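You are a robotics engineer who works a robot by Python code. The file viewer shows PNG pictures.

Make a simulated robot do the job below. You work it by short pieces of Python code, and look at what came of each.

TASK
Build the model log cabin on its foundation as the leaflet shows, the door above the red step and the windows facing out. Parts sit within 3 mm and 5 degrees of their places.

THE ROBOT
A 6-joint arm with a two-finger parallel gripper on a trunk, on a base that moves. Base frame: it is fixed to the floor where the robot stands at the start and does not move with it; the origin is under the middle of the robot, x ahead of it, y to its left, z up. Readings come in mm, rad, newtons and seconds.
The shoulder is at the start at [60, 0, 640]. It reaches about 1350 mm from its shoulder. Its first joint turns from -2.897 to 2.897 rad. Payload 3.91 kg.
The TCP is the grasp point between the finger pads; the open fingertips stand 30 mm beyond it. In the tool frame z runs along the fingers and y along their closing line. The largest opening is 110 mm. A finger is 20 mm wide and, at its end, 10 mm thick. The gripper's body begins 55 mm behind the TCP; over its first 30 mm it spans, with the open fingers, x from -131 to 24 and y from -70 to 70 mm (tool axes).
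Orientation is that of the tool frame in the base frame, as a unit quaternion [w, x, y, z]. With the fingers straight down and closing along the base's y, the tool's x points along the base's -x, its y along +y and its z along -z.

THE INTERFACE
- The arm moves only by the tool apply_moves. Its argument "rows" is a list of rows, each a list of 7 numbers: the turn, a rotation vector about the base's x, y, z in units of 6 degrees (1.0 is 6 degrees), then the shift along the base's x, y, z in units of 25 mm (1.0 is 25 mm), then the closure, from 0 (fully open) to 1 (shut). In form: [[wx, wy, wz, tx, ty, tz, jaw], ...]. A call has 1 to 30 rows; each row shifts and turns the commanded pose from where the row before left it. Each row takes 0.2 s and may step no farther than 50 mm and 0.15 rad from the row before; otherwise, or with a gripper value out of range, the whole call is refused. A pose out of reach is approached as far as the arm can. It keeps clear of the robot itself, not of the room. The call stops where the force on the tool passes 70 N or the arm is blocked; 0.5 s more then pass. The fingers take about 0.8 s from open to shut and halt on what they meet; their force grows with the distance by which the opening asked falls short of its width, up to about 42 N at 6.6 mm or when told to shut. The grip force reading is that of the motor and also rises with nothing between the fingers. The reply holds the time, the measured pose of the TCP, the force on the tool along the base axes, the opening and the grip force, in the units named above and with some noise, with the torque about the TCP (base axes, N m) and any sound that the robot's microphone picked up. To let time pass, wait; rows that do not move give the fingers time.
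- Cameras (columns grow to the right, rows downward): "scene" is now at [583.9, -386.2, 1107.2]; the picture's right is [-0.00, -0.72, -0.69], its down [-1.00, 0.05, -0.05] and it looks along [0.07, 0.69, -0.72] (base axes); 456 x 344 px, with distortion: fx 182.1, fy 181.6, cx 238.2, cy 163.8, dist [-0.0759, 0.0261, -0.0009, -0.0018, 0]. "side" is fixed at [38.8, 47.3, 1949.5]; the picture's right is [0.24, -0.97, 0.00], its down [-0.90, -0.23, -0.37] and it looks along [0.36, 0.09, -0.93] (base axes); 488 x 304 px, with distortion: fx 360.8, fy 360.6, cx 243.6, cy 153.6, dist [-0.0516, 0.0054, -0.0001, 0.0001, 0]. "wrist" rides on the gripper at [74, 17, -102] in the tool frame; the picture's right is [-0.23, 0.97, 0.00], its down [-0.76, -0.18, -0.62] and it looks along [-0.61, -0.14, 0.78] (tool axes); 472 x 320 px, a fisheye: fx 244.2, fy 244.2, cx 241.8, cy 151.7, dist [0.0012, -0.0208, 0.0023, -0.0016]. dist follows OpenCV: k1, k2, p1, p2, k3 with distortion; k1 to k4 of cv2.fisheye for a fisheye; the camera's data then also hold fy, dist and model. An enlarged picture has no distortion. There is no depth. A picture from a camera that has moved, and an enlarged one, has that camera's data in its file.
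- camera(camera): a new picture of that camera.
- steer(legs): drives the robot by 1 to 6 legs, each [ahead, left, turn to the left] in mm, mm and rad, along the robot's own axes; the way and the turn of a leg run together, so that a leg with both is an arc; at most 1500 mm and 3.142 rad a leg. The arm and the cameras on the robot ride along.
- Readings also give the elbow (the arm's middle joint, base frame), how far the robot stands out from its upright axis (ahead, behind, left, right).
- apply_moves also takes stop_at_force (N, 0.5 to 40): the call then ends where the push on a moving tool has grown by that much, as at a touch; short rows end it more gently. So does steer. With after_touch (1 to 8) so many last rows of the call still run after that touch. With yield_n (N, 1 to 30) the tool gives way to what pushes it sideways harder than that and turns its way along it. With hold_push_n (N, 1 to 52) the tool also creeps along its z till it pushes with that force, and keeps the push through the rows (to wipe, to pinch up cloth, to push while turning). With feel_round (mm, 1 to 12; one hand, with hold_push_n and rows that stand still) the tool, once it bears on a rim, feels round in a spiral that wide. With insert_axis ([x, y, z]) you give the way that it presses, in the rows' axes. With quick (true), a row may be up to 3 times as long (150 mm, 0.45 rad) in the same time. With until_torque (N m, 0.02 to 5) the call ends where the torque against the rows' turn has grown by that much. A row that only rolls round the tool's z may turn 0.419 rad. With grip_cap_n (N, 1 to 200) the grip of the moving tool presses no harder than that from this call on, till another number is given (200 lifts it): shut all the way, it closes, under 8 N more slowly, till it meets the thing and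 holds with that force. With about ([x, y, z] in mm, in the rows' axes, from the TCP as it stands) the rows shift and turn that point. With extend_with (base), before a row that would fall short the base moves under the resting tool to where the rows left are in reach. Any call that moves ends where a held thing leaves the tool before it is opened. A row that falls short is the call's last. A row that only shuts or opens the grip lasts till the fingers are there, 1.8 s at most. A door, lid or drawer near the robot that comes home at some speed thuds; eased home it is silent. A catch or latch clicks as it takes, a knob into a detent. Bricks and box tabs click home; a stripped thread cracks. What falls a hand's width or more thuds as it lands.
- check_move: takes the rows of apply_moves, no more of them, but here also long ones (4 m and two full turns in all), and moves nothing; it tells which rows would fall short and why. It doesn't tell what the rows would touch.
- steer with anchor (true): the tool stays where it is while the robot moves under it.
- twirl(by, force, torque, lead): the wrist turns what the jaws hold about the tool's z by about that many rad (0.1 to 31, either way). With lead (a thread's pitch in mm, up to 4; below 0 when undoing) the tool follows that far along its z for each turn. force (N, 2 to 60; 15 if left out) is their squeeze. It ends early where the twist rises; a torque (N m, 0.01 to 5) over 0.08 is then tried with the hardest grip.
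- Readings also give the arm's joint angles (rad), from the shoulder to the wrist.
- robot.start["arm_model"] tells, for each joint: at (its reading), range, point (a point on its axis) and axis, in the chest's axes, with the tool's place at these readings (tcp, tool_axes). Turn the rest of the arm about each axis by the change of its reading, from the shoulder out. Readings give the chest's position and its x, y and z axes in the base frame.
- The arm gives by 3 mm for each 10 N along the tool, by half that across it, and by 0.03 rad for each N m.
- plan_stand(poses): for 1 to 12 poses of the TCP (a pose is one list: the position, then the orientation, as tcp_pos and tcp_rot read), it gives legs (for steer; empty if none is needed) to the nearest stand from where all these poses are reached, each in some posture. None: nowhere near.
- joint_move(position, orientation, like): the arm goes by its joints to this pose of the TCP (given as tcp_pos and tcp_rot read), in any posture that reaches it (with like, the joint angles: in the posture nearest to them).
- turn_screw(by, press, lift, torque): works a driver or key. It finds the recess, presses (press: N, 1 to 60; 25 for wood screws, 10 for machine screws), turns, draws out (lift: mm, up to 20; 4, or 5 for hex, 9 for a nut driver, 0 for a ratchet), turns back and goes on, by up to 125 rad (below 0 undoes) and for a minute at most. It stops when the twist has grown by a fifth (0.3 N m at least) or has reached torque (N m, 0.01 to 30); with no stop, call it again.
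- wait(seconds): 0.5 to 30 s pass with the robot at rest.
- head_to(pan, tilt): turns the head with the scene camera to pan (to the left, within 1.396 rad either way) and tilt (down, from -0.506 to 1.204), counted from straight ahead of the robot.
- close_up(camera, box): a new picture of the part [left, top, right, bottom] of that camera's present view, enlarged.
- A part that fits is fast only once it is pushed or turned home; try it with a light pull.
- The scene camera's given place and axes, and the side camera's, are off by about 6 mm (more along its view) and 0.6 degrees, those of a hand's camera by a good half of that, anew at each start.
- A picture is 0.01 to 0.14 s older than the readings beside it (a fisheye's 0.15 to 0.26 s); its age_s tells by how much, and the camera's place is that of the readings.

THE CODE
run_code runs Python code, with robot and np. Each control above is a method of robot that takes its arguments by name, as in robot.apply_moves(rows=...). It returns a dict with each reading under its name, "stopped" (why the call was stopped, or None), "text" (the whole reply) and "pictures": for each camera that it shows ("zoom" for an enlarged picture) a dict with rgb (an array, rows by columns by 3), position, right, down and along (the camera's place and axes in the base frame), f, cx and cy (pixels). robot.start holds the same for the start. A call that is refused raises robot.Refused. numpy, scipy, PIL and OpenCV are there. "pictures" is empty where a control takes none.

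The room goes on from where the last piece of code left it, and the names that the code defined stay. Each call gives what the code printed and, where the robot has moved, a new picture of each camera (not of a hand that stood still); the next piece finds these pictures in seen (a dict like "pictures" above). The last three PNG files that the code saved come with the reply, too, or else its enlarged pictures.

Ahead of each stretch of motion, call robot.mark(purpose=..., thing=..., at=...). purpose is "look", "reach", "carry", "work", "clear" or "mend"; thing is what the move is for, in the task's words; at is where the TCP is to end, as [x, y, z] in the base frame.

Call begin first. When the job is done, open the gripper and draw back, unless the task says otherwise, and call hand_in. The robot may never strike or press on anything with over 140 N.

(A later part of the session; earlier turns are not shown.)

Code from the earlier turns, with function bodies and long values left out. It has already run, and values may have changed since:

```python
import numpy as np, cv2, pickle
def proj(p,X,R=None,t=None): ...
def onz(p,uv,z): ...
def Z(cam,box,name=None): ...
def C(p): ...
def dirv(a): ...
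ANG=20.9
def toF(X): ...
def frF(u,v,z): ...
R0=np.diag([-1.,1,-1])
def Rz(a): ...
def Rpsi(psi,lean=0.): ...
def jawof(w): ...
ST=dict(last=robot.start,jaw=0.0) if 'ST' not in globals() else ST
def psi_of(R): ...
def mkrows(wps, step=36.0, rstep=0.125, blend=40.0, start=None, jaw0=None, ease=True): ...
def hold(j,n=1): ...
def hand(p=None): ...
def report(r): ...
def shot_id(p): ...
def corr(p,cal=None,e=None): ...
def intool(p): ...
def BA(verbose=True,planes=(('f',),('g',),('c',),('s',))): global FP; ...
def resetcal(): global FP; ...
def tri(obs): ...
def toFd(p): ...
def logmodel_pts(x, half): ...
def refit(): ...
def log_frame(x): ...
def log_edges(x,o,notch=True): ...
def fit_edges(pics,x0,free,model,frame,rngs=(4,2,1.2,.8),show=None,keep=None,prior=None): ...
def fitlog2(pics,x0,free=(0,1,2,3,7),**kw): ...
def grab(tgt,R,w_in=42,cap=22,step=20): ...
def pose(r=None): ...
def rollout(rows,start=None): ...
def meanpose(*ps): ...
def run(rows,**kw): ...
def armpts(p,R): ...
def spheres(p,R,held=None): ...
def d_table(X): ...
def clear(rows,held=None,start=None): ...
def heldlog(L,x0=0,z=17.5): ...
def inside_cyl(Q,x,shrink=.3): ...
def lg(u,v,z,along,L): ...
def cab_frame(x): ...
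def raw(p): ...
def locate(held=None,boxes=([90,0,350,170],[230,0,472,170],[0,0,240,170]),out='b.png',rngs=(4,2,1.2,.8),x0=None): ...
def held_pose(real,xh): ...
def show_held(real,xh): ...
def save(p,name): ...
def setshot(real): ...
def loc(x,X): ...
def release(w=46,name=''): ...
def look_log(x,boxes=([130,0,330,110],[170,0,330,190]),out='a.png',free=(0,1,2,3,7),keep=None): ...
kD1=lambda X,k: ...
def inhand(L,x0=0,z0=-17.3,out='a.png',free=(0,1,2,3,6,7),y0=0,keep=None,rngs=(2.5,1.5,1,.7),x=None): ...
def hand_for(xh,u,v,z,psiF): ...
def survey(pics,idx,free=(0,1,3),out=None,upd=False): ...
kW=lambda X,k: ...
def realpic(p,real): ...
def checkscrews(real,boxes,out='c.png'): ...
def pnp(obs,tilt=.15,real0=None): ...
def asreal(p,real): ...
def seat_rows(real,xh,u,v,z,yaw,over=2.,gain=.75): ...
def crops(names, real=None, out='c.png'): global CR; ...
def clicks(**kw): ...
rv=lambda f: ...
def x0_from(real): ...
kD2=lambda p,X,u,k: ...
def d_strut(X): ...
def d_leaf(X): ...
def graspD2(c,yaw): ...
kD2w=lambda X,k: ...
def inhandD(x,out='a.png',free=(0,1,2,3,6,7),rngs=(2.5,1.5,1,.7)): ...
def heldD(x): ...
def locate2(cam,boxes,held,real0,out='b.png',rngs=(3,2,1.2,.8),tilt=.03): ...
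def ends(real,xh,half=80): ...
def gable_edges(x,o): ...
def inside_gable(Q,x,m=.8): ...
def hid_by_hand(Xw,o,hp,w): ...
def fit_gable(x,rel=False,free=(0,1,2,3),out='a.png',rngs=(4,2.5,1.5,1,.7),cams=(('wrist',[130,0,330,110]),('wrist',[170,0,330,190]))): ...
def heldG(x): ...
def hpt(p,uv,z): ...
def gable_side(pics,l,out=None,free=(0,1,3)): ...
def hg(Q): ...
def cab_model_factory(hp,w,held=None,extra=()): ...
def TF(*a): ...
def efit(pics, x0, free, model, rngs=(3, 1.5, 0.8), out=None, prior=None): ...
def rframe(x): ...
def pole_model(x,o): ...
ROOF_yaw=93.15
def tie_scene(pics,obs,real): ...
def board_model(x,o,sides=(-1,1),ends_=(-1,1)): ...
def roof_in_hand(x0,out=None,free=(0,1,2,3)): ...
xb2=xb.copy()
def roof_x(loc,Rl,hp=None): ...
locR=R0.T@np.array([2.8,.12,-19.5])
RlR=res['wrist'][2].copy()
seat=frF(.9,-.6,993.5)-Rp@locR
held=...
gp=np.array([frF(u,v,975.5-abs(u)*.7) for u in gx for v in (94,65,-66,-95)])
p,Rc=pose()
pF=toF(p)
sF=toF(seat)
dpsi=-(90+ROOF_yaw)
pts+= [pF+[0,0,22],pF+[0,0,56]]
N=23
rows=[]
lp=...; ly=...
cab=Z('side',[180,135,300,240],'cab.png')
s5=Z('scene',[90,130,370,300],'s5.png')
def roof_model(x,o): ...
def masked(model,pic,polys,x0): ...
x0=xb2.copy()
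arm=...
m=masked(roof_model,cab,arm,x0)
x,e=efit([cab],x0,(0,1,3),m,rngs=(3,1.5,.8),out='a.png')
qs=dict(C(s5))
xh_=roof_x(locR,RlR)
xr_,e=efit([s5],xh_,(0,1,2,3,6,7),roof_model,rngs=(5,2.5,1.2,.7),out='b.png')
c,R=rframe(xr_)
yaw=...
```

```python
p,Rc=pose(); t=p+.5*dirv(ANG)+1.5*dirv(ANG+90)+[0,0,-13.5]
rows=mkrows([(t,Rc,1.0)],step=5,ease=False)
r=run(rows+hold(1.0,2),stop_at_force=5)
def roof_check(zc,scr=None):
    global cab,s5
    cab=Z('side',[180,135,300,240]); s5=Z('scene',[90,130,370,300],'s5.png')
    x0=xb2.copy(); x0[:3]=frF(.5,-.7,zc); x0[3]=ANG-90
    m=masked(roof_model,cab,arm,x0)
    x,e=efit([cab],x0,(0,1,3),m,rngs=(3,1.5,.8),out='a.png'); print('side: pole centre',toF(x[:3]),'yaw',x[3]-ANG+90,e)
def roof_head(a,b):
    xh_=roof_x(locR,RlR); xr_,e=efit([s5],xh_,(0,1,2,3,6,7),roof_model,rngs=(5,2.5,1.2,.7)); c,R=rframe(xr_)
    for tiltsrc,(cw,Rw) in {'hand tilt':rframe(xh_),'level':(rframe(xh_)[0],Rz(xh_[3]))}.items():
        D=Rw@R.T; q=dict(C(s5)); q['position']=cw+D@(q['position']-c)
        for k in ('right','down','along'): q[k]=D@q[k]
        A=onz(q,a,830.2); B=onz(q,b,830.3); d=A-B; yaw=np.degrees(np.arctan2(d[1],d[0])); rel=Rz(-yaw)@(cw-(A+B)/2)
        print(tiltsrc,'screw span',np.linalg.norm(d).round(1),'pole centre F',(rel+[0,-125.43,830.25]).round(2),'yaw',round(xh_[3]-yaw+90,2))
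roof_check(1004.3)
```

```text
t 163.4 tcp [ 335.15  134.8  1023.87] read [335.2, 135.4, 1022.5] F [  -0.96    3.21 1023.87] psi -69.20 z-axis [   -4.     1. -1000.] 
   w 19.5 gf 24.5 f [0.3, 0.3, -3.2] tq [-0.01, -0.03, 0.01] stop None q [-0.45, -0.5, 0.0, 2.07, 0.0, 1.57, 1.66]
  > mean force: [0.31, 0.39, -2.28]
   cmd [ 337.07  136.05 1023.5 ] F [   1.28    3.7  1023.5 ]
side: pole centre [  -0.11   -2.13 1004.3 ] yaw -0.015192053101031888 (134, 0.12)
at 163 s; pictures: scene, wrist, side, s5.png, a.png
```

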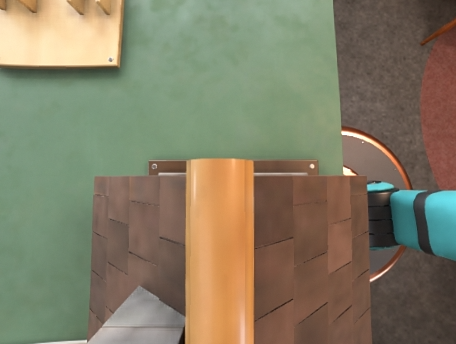

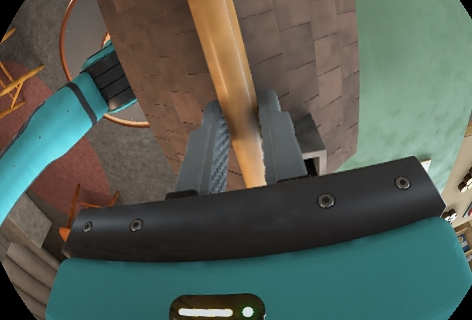

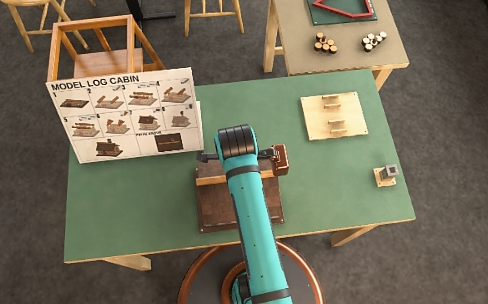

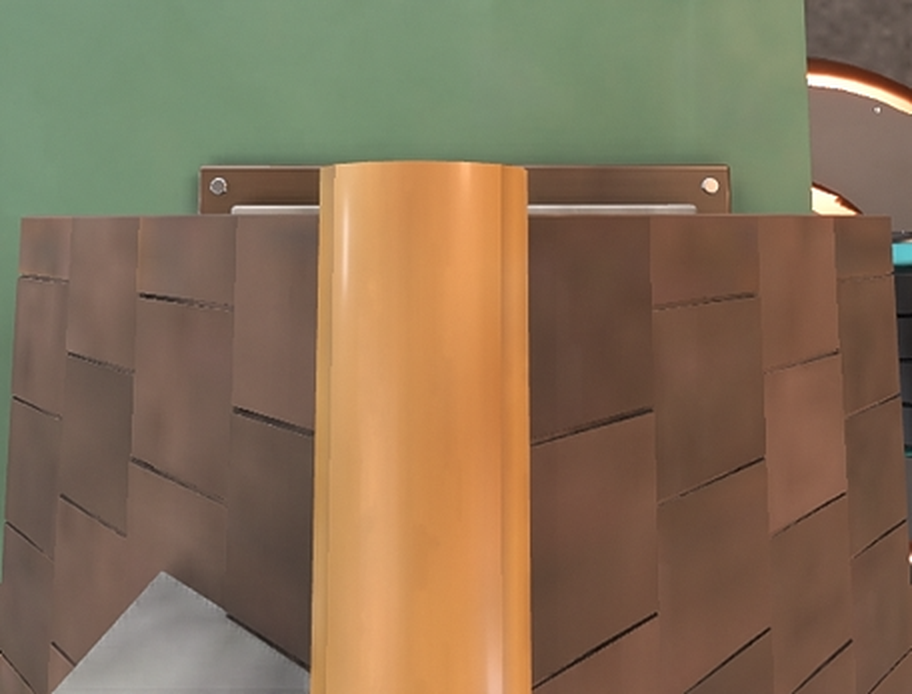

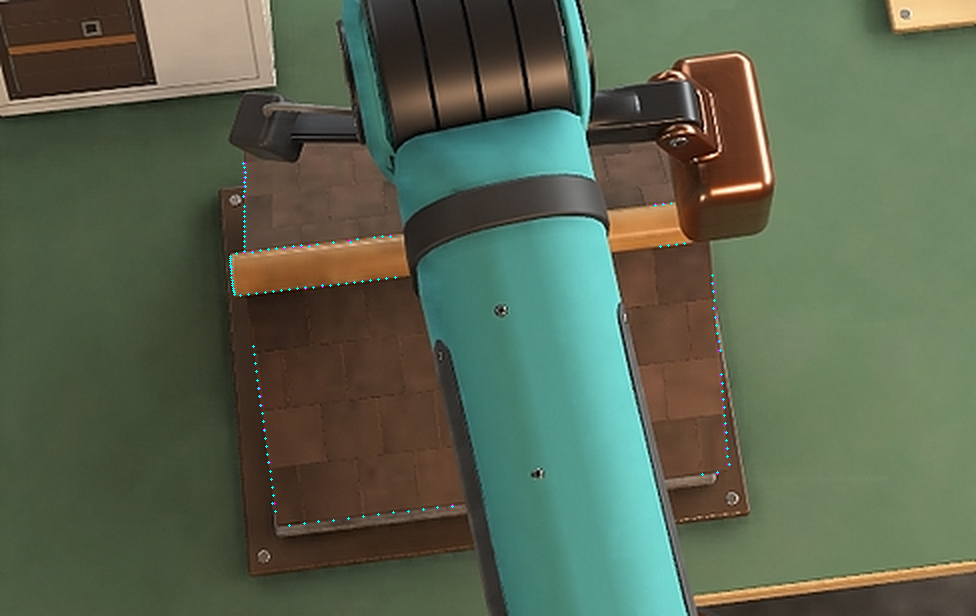

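```python
roof_head((218.5,185.5),(710.5,185))
print(ST['last']['text'])
```

```text
hand tilt screw span 200.4 pole centre F [  -0.23   -1.24 1004.36] yaw 0.09
level screw span 200.6 pole centre F [  -0.53   -0.82 1004.36] yaw 0.09
clock: 163.4
tcp_pos: [335.2, 135.4, 1022.5]
tcp_rot: [-0.003, 0.567, 0.824, 0.0]
force: [0.3, 0.3, -3.2]
mean force: [0.31, 0.39, -2.28]
ft_torque: [-0.01, -0.03, 0.01]
width: 19.5
gripper_force: 24.5
joint angles: [-0.452, -0.496, 0.0, 2.07, 0.005, 1.569, 1.658]
elbow: [-159.8, -106.6, 1182.2]
joints allow a turn about the tool's z of: [1.222, -4.538]
robot x, y, heading: [3.1, -2.3, 0.001]
stands out: [413.0, 305.0, 305.0, 305.0]
chest position: [60.6, -0.9, 639.7]
chest axes: [[1.0, 0.0, -0.0007], [0.0, 1.0, 0.0001], [0.0007, -0.0001, 1.0]]
head pan, tilt: [0.0, -0.07]
at 163 s; pictures: none, as the robot has not moved
```

```python
d=.9*dirv(ANG)+.9*dirv(ANG+90)
rows=[[0,0,0,*((d+[0,0,-2.5])/25),1.0],[0,0,0,0,0,-3/25,1.0],[0,0,0,0,0,-3/25,1.0]]+[[0,0,0,0,0,-1.25/25,1.0]]*7
r=run(rows,stop_at_force=4)
print(r['text'])
```

```text
t 165.7 tcp [ 337.13  135.41 1010.79] read [335.7, 135.7, 1011.7] F [   1.11    3.08 1010.79] psi -69.19 z-axis [   -4.    -2. -1000.] 
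   w 19.5 gf 24.0 f [-1.0, 0.0, -1.1] tq [-0.02, 0.01, -0.02] stop stopped in row 9: the force on the tool changed by as much as was asked; the commanded pose now lies on the row's line, as far along as the tool got q [-0.46, -0.49, 0.0, 2.09, 0.0, 1.55, 1.66]
  > stopped in row 9: the force on the tool changed by as much as was asked; the commanded pose now lies on the row's line, as far along as the tool got
   cmd [ 336.41  135.56 1011.25] F [   0.49    3.47 1011.25]
clock: 165.7
tcp_pos: [335.7, 135.7, 1011.7]
tcp_rot: [-0.003, 0.567, 0.824, -0.001]
force: [-1.0, 0.0, -1.1]
ft_torque: [-0.02, 0.01, -0.02]
width: 19.5
gripper_force: 24.0
joint angles: [-0.457, -0.492, 0.0, 2.089, 0.003, 1.548, 1.663]
elbow: [-154.1, -105.9, 1183.0]
joints allow a turn about the tool's z of: [1.222, -4.538]
robot x, y, heading: [3.1, -2.3, 0.001]
stands out: [414.0, 305.0, 305.0, 305.0]
chest position: [60.5, -0.9, 639.7]
chest axes: [[1.0, 0.0, -0.0006], [0.0, 1.0, 0.0001], [0.0006, -0.0001, 1.0]]
head pan, tilt: [0.0, -0.07]
stopped in row 9: the force on the tool changed by as much as was asked; the commanded pose now lies on the row's line, as far along as the tool got
at 166 s; pictures: scene, wrist, side
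```

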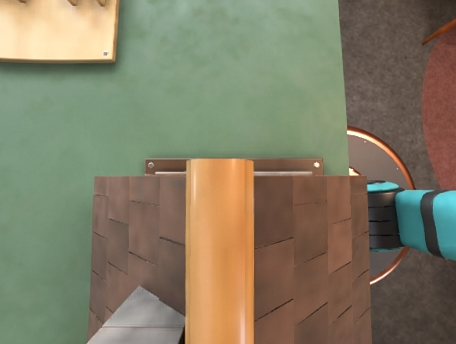

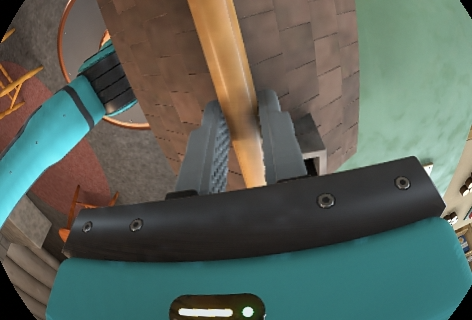

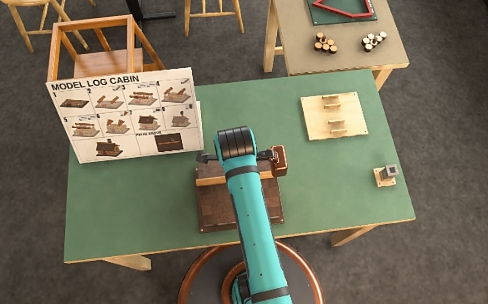

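```python
res,ws,sc=roof_in_hand(roof_x(locR,RlR),free=(0,1,2,3,6,7))
roof_check(992.3)
```

```text
wrist pole centre in hand (head side, left, up) [  2.93   0.15 -19.57] ypr [ 0.01 -0.01  0.16] (201, 0.07)
both pole centre in hand (head side, left, up) [  2.78   0.2  -19.77] ypr [ 0.07 -0.06  0.15] (278, 0.11)
side: pole centre [  1.61  -0.84 992.3 ] yaw -0.025456217663290204 (136, 0.17)
at 166 s; pictures: s5.png, a.png
```

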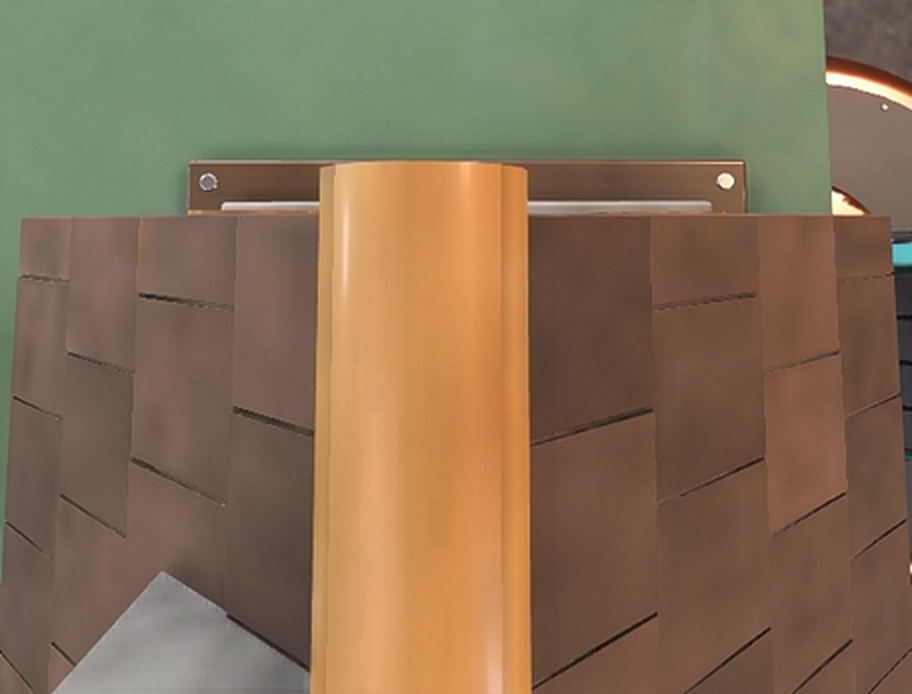

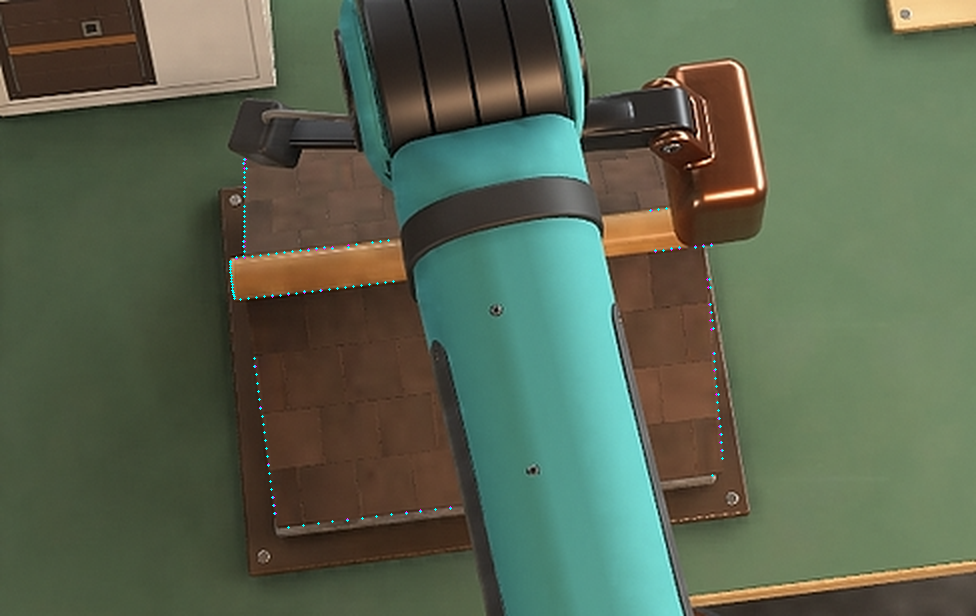

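```python
roof_head((208.5,181.5),(725.5,181))
ch=Z('side',[360,152,412,196],'ch.png')
```

```text
hand tilt screw span 198.9 pole centre F [  1.13   0.09 991.29] yaw 0.09
level screw span 198.8 pole centre F [  0.77  -0.01 991.29] yaw 0.1
at 166 s; pictures: ch.png
```

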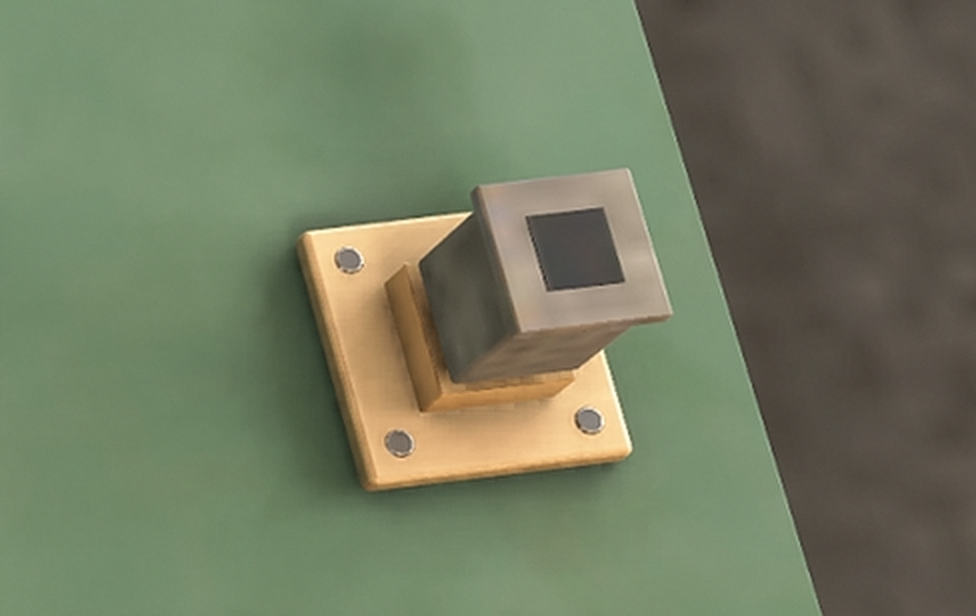

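```python
r=release(42,'roof')
p0,Rc=pose(); Rp=Rpsi(ANG-90); g=frF(0,-489.3,936)
robot.mark(purpose='reach',thing='chimney',at=frF(0,-489.3,897).tolist())
way=[(p0+[0,0,50],Rc,jawof(42)),(frF(0,-200,1050),Rp,jawof(56)),(g+[0,0,45],Rp,jawof(56)),(g,Rp,jawof(56))]
rows=mkrows(way,step=38,jaw0=jawof(42),blend=18)
print(len(rows)); clear(rows)
print([toF(p).round(0).tolist() for p,R,*_ in rollout(rows)])
r=run(rows+hold(jawof(56),2))
cab=Z('side',[180,135,300,240],'cab.png')
cw=Z('wrist',[180,20,320,190],'cw.png'); cs=Z('scene',[150,240,310,344],'cs.png')
```

```text
t 166.4 tcp [ 337.24  135.62 1010.28] read [335.8, 135.9, 1011.2] F [   1.29    3.23 1010.28] psi -69.18 z-axis [   -5.    -2. -1000.] 
   w 42.3 gf 0.1 f [-0.8, -0.6, 0.2] tq [-0.01, -0.03, 0.04] stop None q [-0.46, -0.49, 0.0, 2.09, 0.0, 1.55, 1.66]
  > mean force: [-0.62, -0.1, -0.43]
   cmd [ 336.41  135.56 1011.25] F [   0.49    3.47 1011.25]
18
rows 18 clear: {}
every row is in reach
[[0.0, 3.0, 1029.0], [0.0, -7.0, 1060.0], [0.0, -42.0, 1059.0], [0.0, -77.0, 1057.0], [0.0, -113.0, 1055.0], [0.0, -148.0, 1053.0], [0.0, -183.0, 1051.0], [-0.0, -218.0, 1046.0], [-0.0, -253.0, 1037.0], [0.0, -287.0, 1029.0], [-0.0, -322.0, 1021.0], [-0.0, -356.0, 1013.0], [-0.0, -390.0, 1005.0], [-0.0, -425.0, 996.0], [-0.0, -459.0, 988.0], [-0.0, -488.0, 971.0], [-0.0, -489.0, 947.0], [-0.0, -489.0, 936.0]]
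t 171.2 tcp [ 511.44 -326.43  937.57] read [512.6, -324.9, 936.4] F [   0.55 -490.56  937.57] psi -69.13 z-axis [    5.    -0. -1000.] 
   w 55.5 gf 0.0 f [0.2, -0.2, 0.2] tq [0.03, 0.03, 0.0] stop None q [0.63, -0.06, 0.0, 1.88, 0.01, 1.32, 0.58]
  > mean force: [-0.11, 0.03, -0.07]
   cmd [ 510.48 -325.44  936.  ] F [  -0.  -489.3  936. ]
at 171 s; pictures: scene, wrist, side, cab.png, cw.png, cs.png
```

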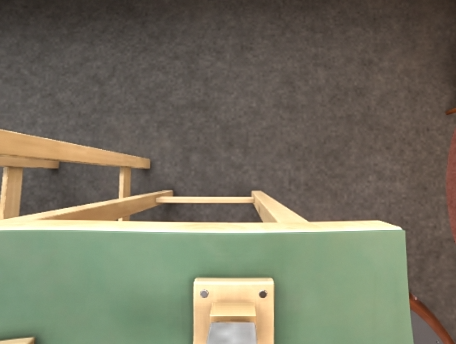

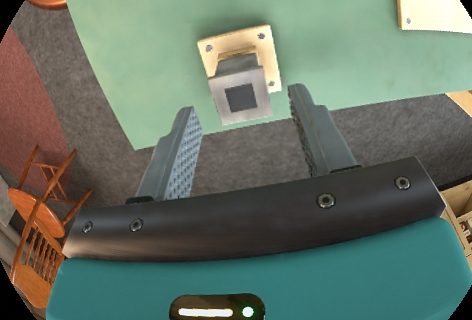

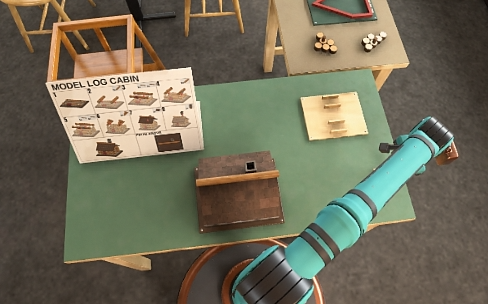

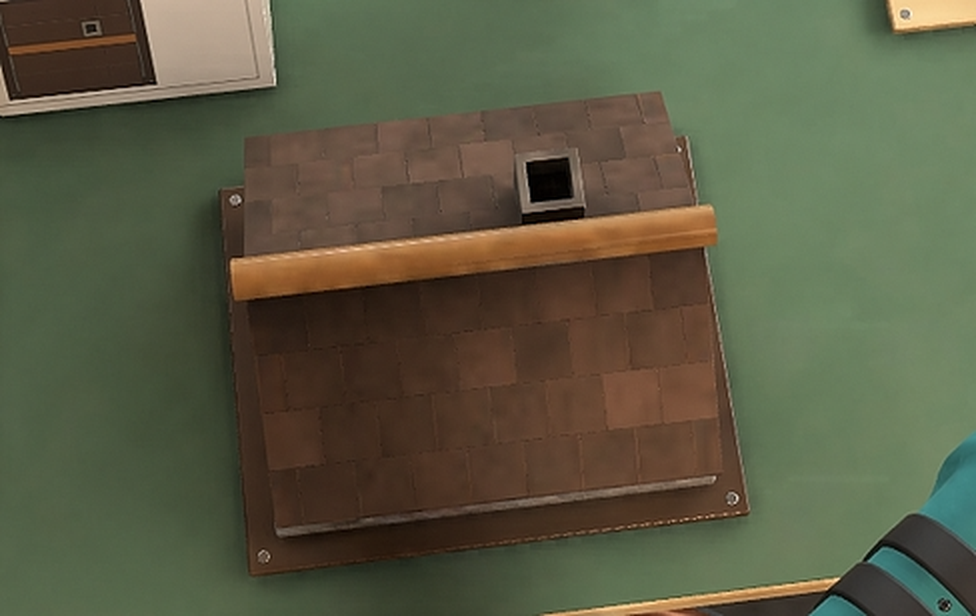

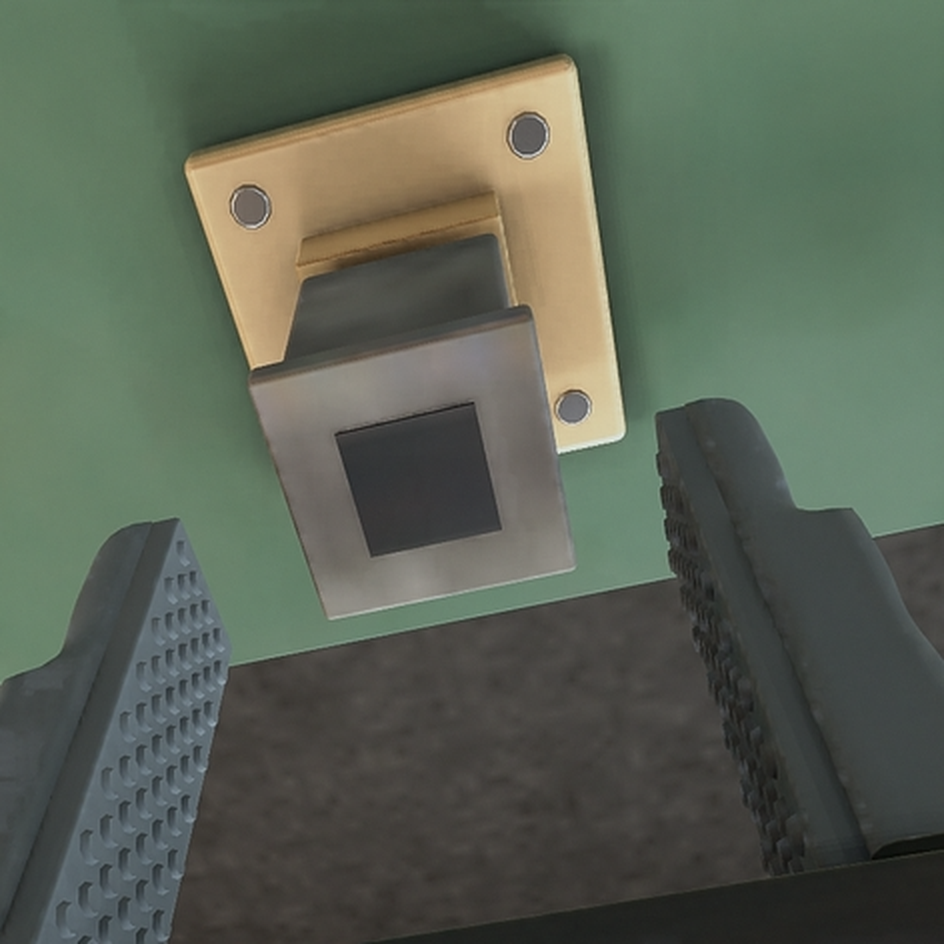

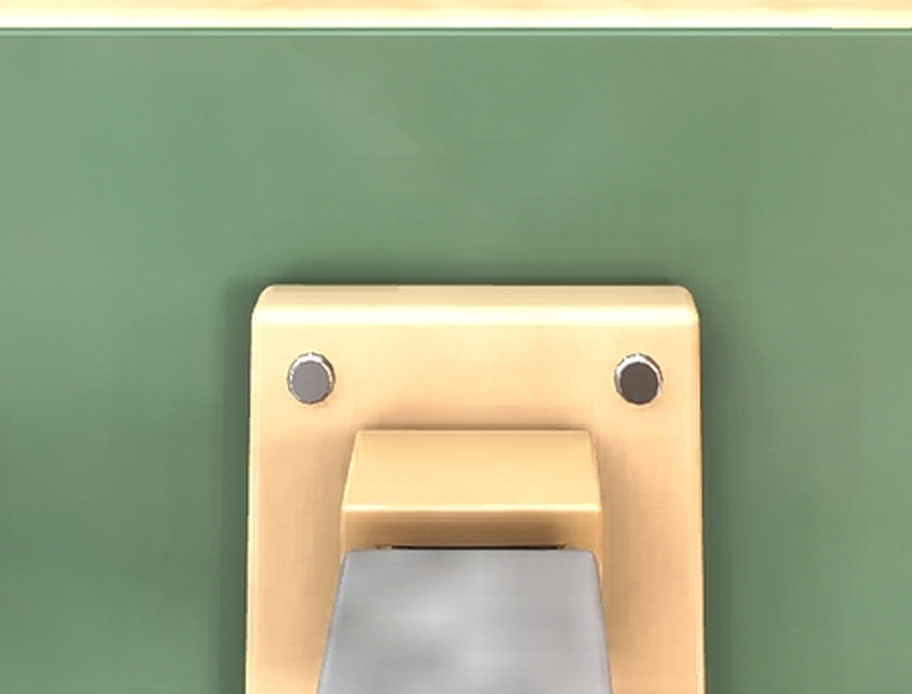

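```python
x0=xb2.copy(); x0[:3]=frF(1,-.5,993.3); x0[3]=ANG-90
x,e=efit([cab],x0,(0,1,3),roof_model,rngs=(2,1.2,.8)); print('roof',toF(x[:3]),x[3]-ANG+90,e); ROOF=x
x,e=efit([cab],x0,(0,1,3,6),roof_model,rngs=(2,1.2,.8)); print('roof, roll free',toF(x[:3]),x[3]-ANG+90,x[6],e)
print('black square')
A=[TF(cw,a,ch,b) for a,b in [((335,433),(547,291)),((474,402),(527,217)),((501,530),(604,208)),((371,556),(624,283))]]
print(np.mean(A,0))
print('body bottom'); TF(cw,(303,279),ch,(451,382)); TF(cw,(496,234),ch,(421,262))
print('holder top'); TF(cw,(297,265),ch,(436,395)); 
print('screws'); TF(cw,(250,206),ch,(399,443)); TF(cw,(528,135),ch,(348,260)); TF(cw,(573,407),cs,(311,381))
zc=np.mean(A,0)[2]
sq=np.array([toF(onz(C(cw),a,zc)) for a in [(335,433),(474,402),(501,530),(371,556)]]); print(sq,sq.mean(0))
cp=np.array([toF(onz(C(cw),a,zc-.3)) for a in [(250,383),(532,318),(576,569),(329,620)]]); print(cp,cp.mean(0))
print('hand',toF(hand()[0]))
sk=Z('side',[232,145,272,185],'sk.png')
```

```text
roof [  0.87  -0.72 993.3 ] -0.06990381143228319 (296, 0.14)
roof, roll free [  0.85  -0.71 993.3 ] -0.06868066467495737 0.032847197208411234 (295, 0.13)
black square
[  -9.  -480.4  893.4] [0.4 0.4]
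[   8.9 -480.7  893. ] [0.5 0.5]
[   8.9 -499.1  892.5] [0.3 0.3]
[  -9.1 -498.7  892.7] [0.2 0.2]
[  -0.07 -489.73  892.89]
body bottom
[ -14.9 -474.   847.4] [0.2 0.2]
[  15.1 -474.8  846.9] [0.6 0.6]
holder top
[ -16.  -473.   841.1] [0.3 0.3]
screws
[ -23.  -466.2  828.6] [0.2 0.2]
[  23.  -466.2  828.7] [0.2 0.2]
[  24.4 -511.9  829.6] [1.2 1.2]
[[  -9.01 -480.17  892.89]
 [   8.97 -480.21  892.89]
 [   8.89 -498.54  892.89]
 [  -9.07 -498.36  892.89]] [  -0.06 -489.32  892.89]
[[ -17.5  -471.58  892.59]
 [  17.81 -471.69  892.59]
 [  17.79 -506.99  892.59]
 [ -17.53 -507.11  892.59]] [   0.14 -489.34  892.59]
hand [   0.55 -490.56  937.57]
at 171 s; pictures: sk.png
```

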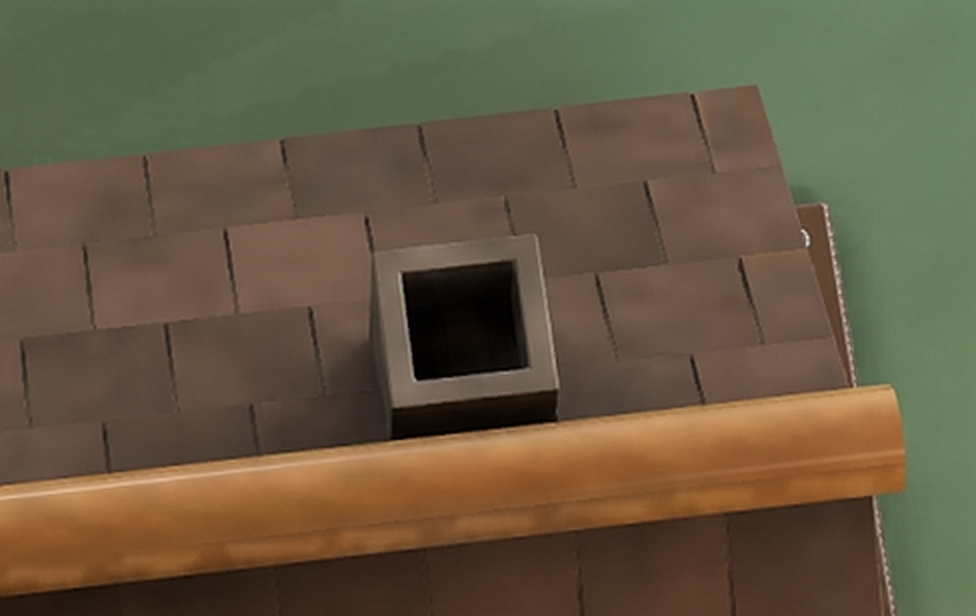

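```python
SK=np.array([toF(onz(C(sk),a,999.0)) for a in [(374,253),(538,234),(558,389),(391,408)]]); print(SK,SK.mean(0))
SKi=np.array([toF(onz(C(sk),a,999.0)) for a in [(400,272),(516,259),(530,367),(413,381)]]); print(SKi,SKi.mean(0))
Rp=Rpsi(ANG-90.1)
r=grab(frF(-.5,-488.3,889.8),Rp,w_in=50,cap=22,step=18)
cw=Z('wrist',[180,40,320,200],'cw.png'); cs=Z('scene',[100,200,360,344],'cs.png')
```

```text
[[ 45.6  -26.1  999.  ]
 [ 45.63 -56.62 999.  ]
 [ 15.17 -56.17 999.  ]
 [ 15.26 -25.44 999.  ]] [ 30.42 -41.08 999.  ]
[[ 41.31 -30.39 999.  ]
 [ 41.24 -51.93 999.  ]
 [ 20.02 -51.66 999.  ]
 [ 19.94 -30.08 999.  ]] [ 30.63 -41.02 999.  ]
t 174.0 tcp [ 510.19 -324.12  890.25] read [510.1, -324.5, 890.5] F [   0.19 -487.95  890.25] psi -69.30 z-axis [    1.     2. -1000.] 
   w 35.1 gf 18.8 f [0.8, 0.5, 1.3] tq [0.01, -0.01, -0.01] stop None q [0.63, -0.04, 0.0, 1.95, 0.0, 1.23, 0.58]
  > mean force: [0.12, 0.18, 0.21]
   cmd [ 509.66 -324.68  889.8 ] F [  -0.5 -488.3  889.8]
at 174 s; pictures: scene, wrist, side, cw.png, cs.png
```

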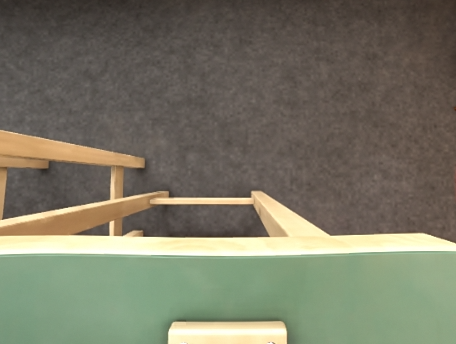

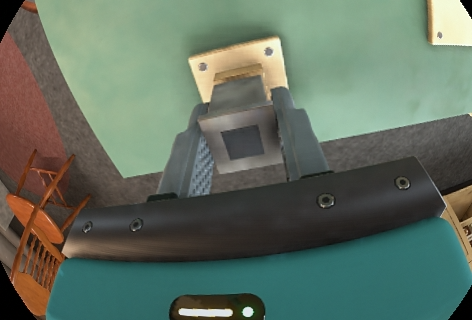

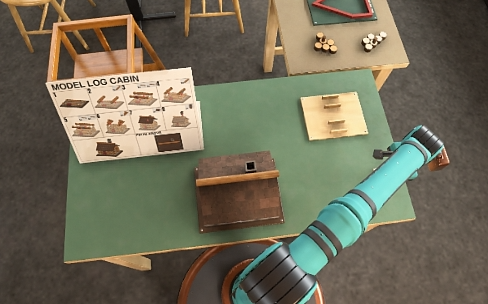

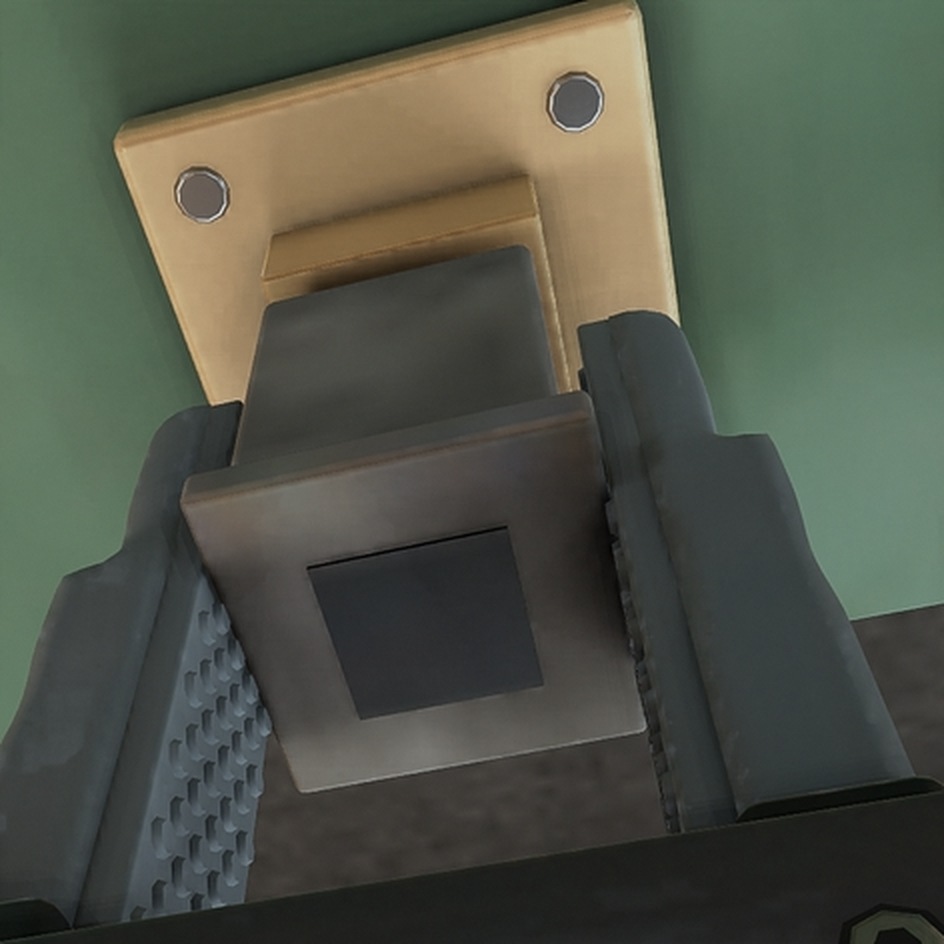

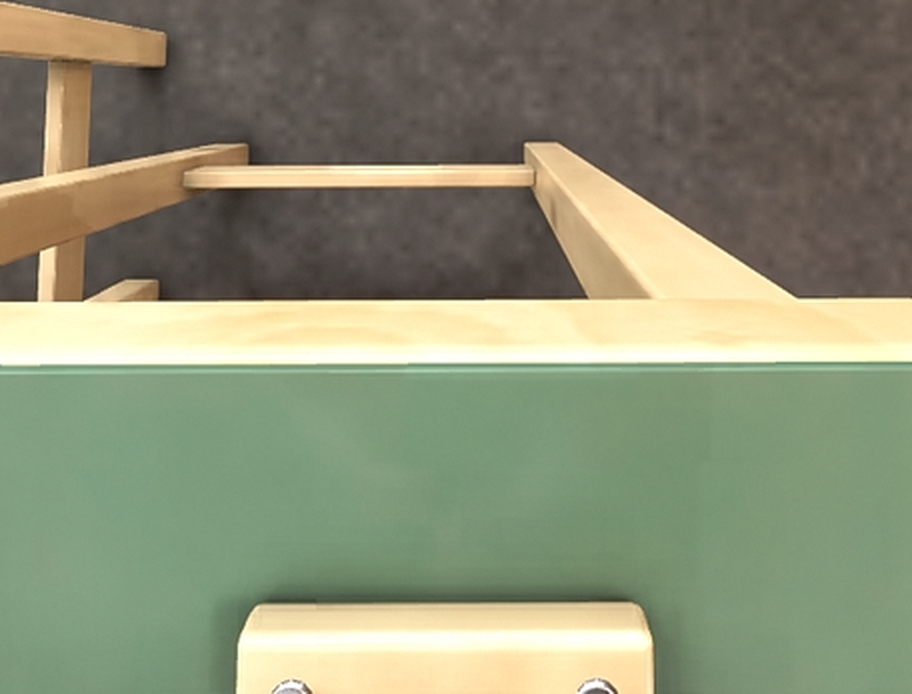

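```python
for z in (2.0,3.0,4.0):
    sq=np.array([hpt(cw,a,z) for a in [(308,567),(507,526),(544,686),(360,719)]]); bb=np.array([hpt(cw,a,z-45.7) for a in [(265,305),(529,246)]])
    print(z,sq.mean(0),np.linalg.norm(sq-np.roll(sq,1,0),axis=1),'body bottom',bb.round(2).tolist())
print(sq)
scr=np.array([hpt(cw,a,828.65-890.25) for a in [(202,194),(576,102)]]); print('screws',scr,np.linalg.norm(scr[0]-scr[1]))
t=Z('scene',[0,300,456,344],'t.png')
```

```text
2.0 [ 0.7  -0.09  2.  ] [18.29 18.02 18.46 18.15] body bottom [[-14.96, -15.4, -43.7], [-14.76, 15.05, -43.7]]
3.0 [-0.04  0.07  3.  ] [18.1  17.83 18.27 17.96] body bottom [[-15.34, -15.18, -42.7], [-15.15, 15.05, -42.7]]
4.0 [-0.77  0.23  4.  ] [17.91 17.65 18.08 17.77] body bottom [[-15.73, -14.96, -41.7], [-15.54, 15.06, -41.7]]
[[-9.7  -8.57  4.  ]
 [-9.83  9.07  4.  ]
 [ 8.25  9.1   4.  ]
 [ 8.22 -8.67  4.  ]]
screws [[-23.28 -22.47 -61.6 ]
 [-23.34  23.35 -61.6 ]] 45.823890691956734
at 174 s; pictures: t.png
```

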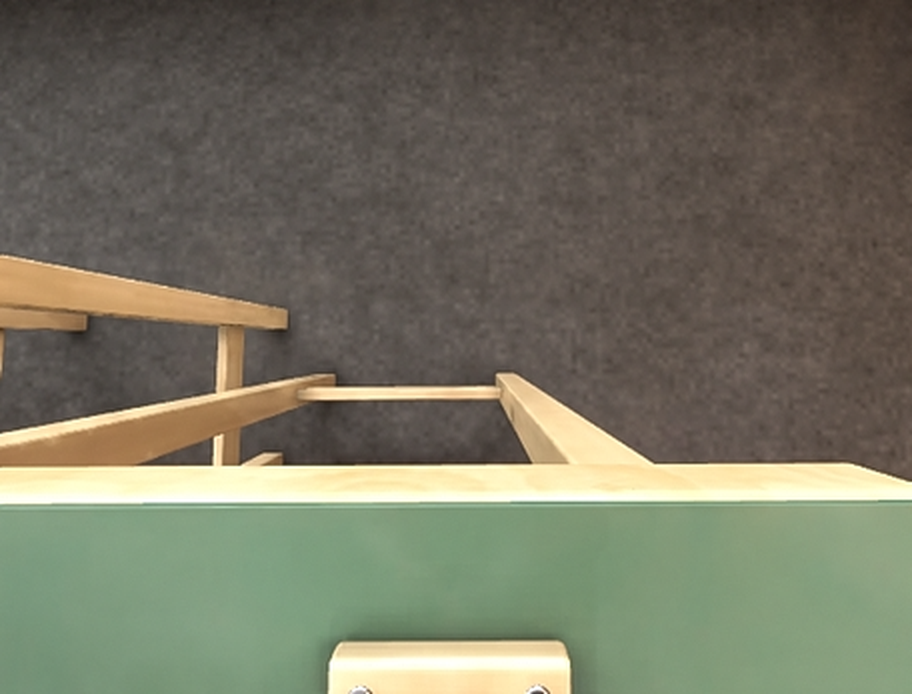

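```python
robot.mark(purpose='carry',thing='chimney',at=frF(30.5,-41,1042).tolist())
p0,Rc=pose(); Rp=Rpsi(ANG-90.1); g=frF(30.5,-39.0,1070)
way=[(p0+[0,0,55],Rc,1.0),(frF(20,-220,1090),Rp,1.0),(g+[0,0,22],Rp,1.0),(g,Rp,1.0)]
rows=mkrows(way,step=34,blend=16)
print(len(rows)); clear(rows,held=[(np.array([0,0,62.]),5)])
print([toF(p).round(0).tolist() for p,R,*_ in rollout(rows)])
r=run(rows+hold(1.0,2))
cw=Z('wrist',[180,30,320,190],'cw.png'); cs=Z('scene',[150,240,310,344],'cs.png'); sk2=Z('side',[225,130,285,190],'sk2.png')
```

```text
19
rows 19 clear: {}
every row is in reach
[[-0.0, -488.0, 906.0], [-0.0, -487.0, 937.0], [1.0, -464.0, 958.0], [3.0, -436.0, 973.0], [6.0, -409.0, 988.0], [8.0, -381.0, 1003.0], [10.0, -353.0, 1018.0], [12.0, -325.0, 1033.0], [14.0, -297.0, 1048.0], [16.0, -269.0, 1063.0], [18.0, -241.0, 1078.0], [20.0, -212.0, 1090.0], [22.0, -180.0, 1090.0], [24.0, -149.0, 1091.0], [26.0, -117.0, 1091.0], [28.0, -85.0, 1091.0], [30.0, -54.0, 1092.0], [31.0, -39.0, 1080.0], [31.0, -39.0, 1070.0]]
t 179.0 tcp [ 380.69  108.11 1071.58] read [379.9, 107.9, 1070.2] F [  32.17  -37.88 1071.58] psi -69.28 z-axis [    1.     0. -1000.] 
   w 35.1 gf 19.4 f [-0.5, -0.2, 0.8] tq [-0.01, 0.03, 0.02] stop None q [-0.32, -0.43, 0.0, 1.95, 0.0, 1.63, 1.53]
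  > mean force: [0.29, 0.16, -0.7]
   cmd [ 379.52  106.47 1070.  ] F [  30.5  -39.  1070. ]
at 179 s; pictures: scene, wrist, side, cw.png, cs.png, sk2.png
```

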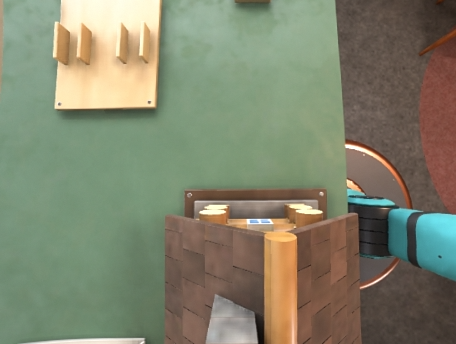

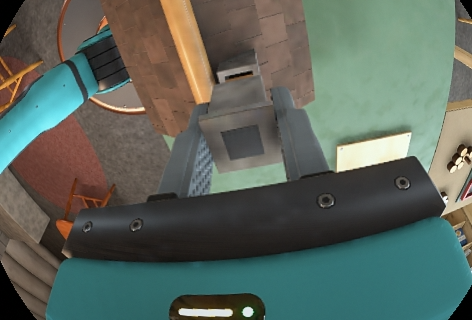

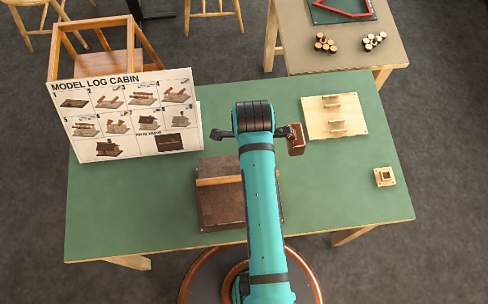

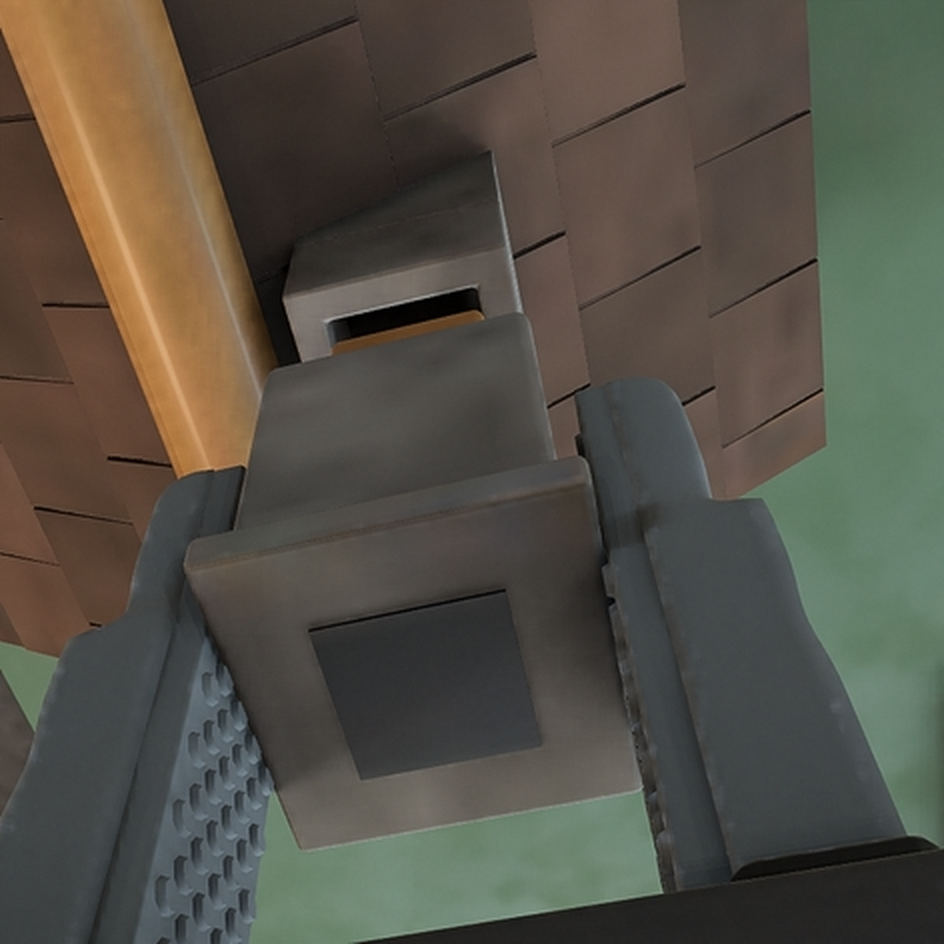

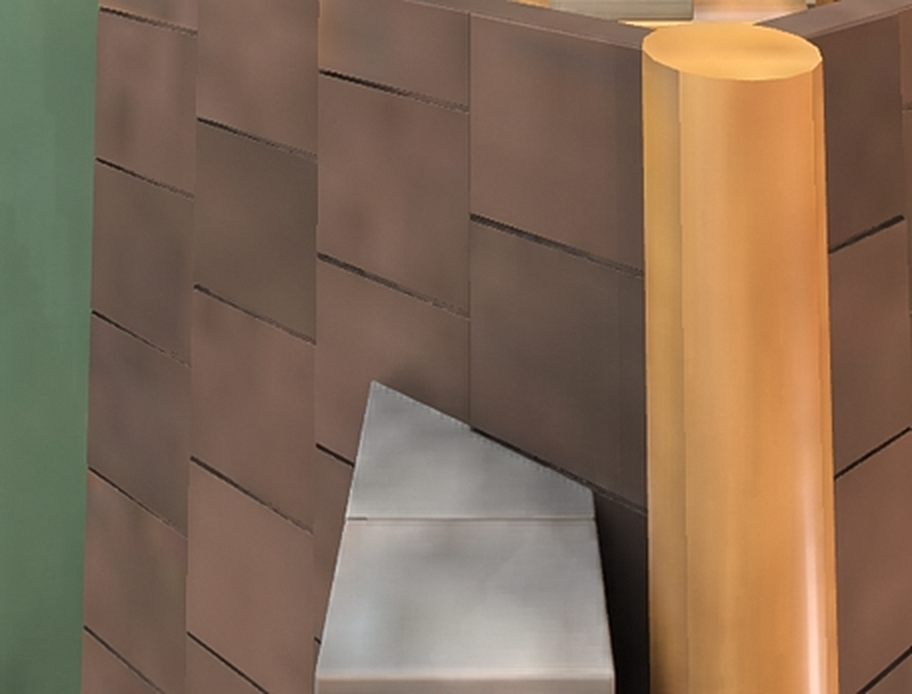

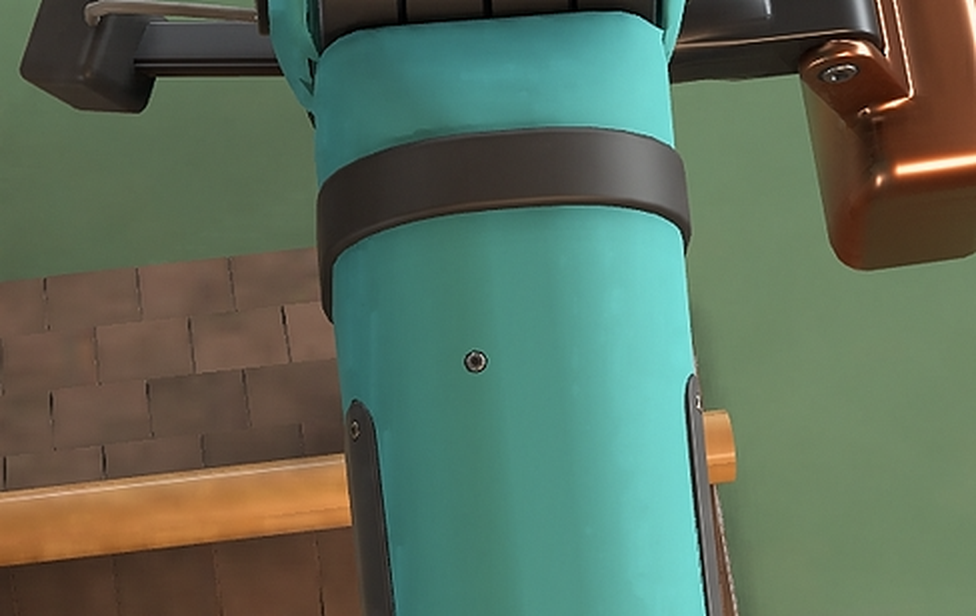

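```python
hp=hand()
sq=np.array([hpt(cw,a,3.0) for a in [(310,630),(506,590),(542,746),(361,780)]]); print('cap',sq.mean(0))
print('body bottom',np.array([hpt(cw,a,-42.7) for a in [(269,371),(525,311)]]))
for z in (-60,-62,-64): print('peg end',np.array([hpt(cw,a,z) for a in [(333,345),(483,311)]]).round(2).tolist())
for z in (-71,-72.3,-73.5):
    print('socket',np.array([hpt(cw,a,z) for a in [(283,293),(512,246)]]).round(2).tolist(),'hole',np.array([hpt(cw,a,z) for a in [(324,320),(479,284)]]).round(2).tolist())
ww=Z('wrist',[20,0,440,40],'ww.png')
Rr_=rframe(ROOF); x0=ROOF.copy(); x0[:3]+=[.5,2.5,0]
mk=masked(roof_model,ww,[[(425,480),(700,430),(900,700),(250,700)]],x0)
x,e=efit([ww],x0,(0,1,2,3),mk,rngs=(4,2,1,.7),out='a.png'); c,R=rframe(x)
sc_=c+R@np.array([40.2,29.7,5.7]); print('roof in wrist frame',toF(c),x[3]-ANG+90,e,'socket centre in hand',R0@hp[1].T@(sc_-hp[0]))
print('tool z',hp[1][:,2]*1000)
cz=Z('wrist',[210,55,270,100],'cz.png')
```

```text
cap [0.03 0.1  3.  ]
body bottom [[-15.35 -14.94 -42.7 ]
 [-15.47  14.9  -42.7 ]]
peg end [[-10.1, -9.72, -60.0], [-10.01, 9.7, -60.0]]
peg end [[-9.35, -10.04, -62.0], [-9.26, 9.63, -62.0]]
peg end [[-8.6, -10.36, -64.0], [-8.5, 9.55, -64.0]]
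socket [[-14.33, -16.0, -71.0], [-13.37, 14.66, -71.0]] hole [[-9.57, -11.72, -71.0], [-9.53, 9.5, -71.0]]
socket [[-13.91, -16.24, -72.3], [-12.94, 14.65, -72.3]] hole [[-9.11, -11.93, -72.3], [-9.06, 9.46, -72.3]]
socket [[-13.52, -16.46, -73.5], [-12.54, 14.64, -73.5]] hole [[-8.68, -12.12, -73.5], [-8.64, 9.41, -73.5]]
roof in wrist frame [  0.58  -0.2  990.82] 0.10692779752982062 (163, 0.09) socket centre in hand [  2.46  -1.91 -75.06]
tool z [    1.11     0.39 -1000.  ]
at 179 s; pictures: ww.png, a.png, cz.png
```

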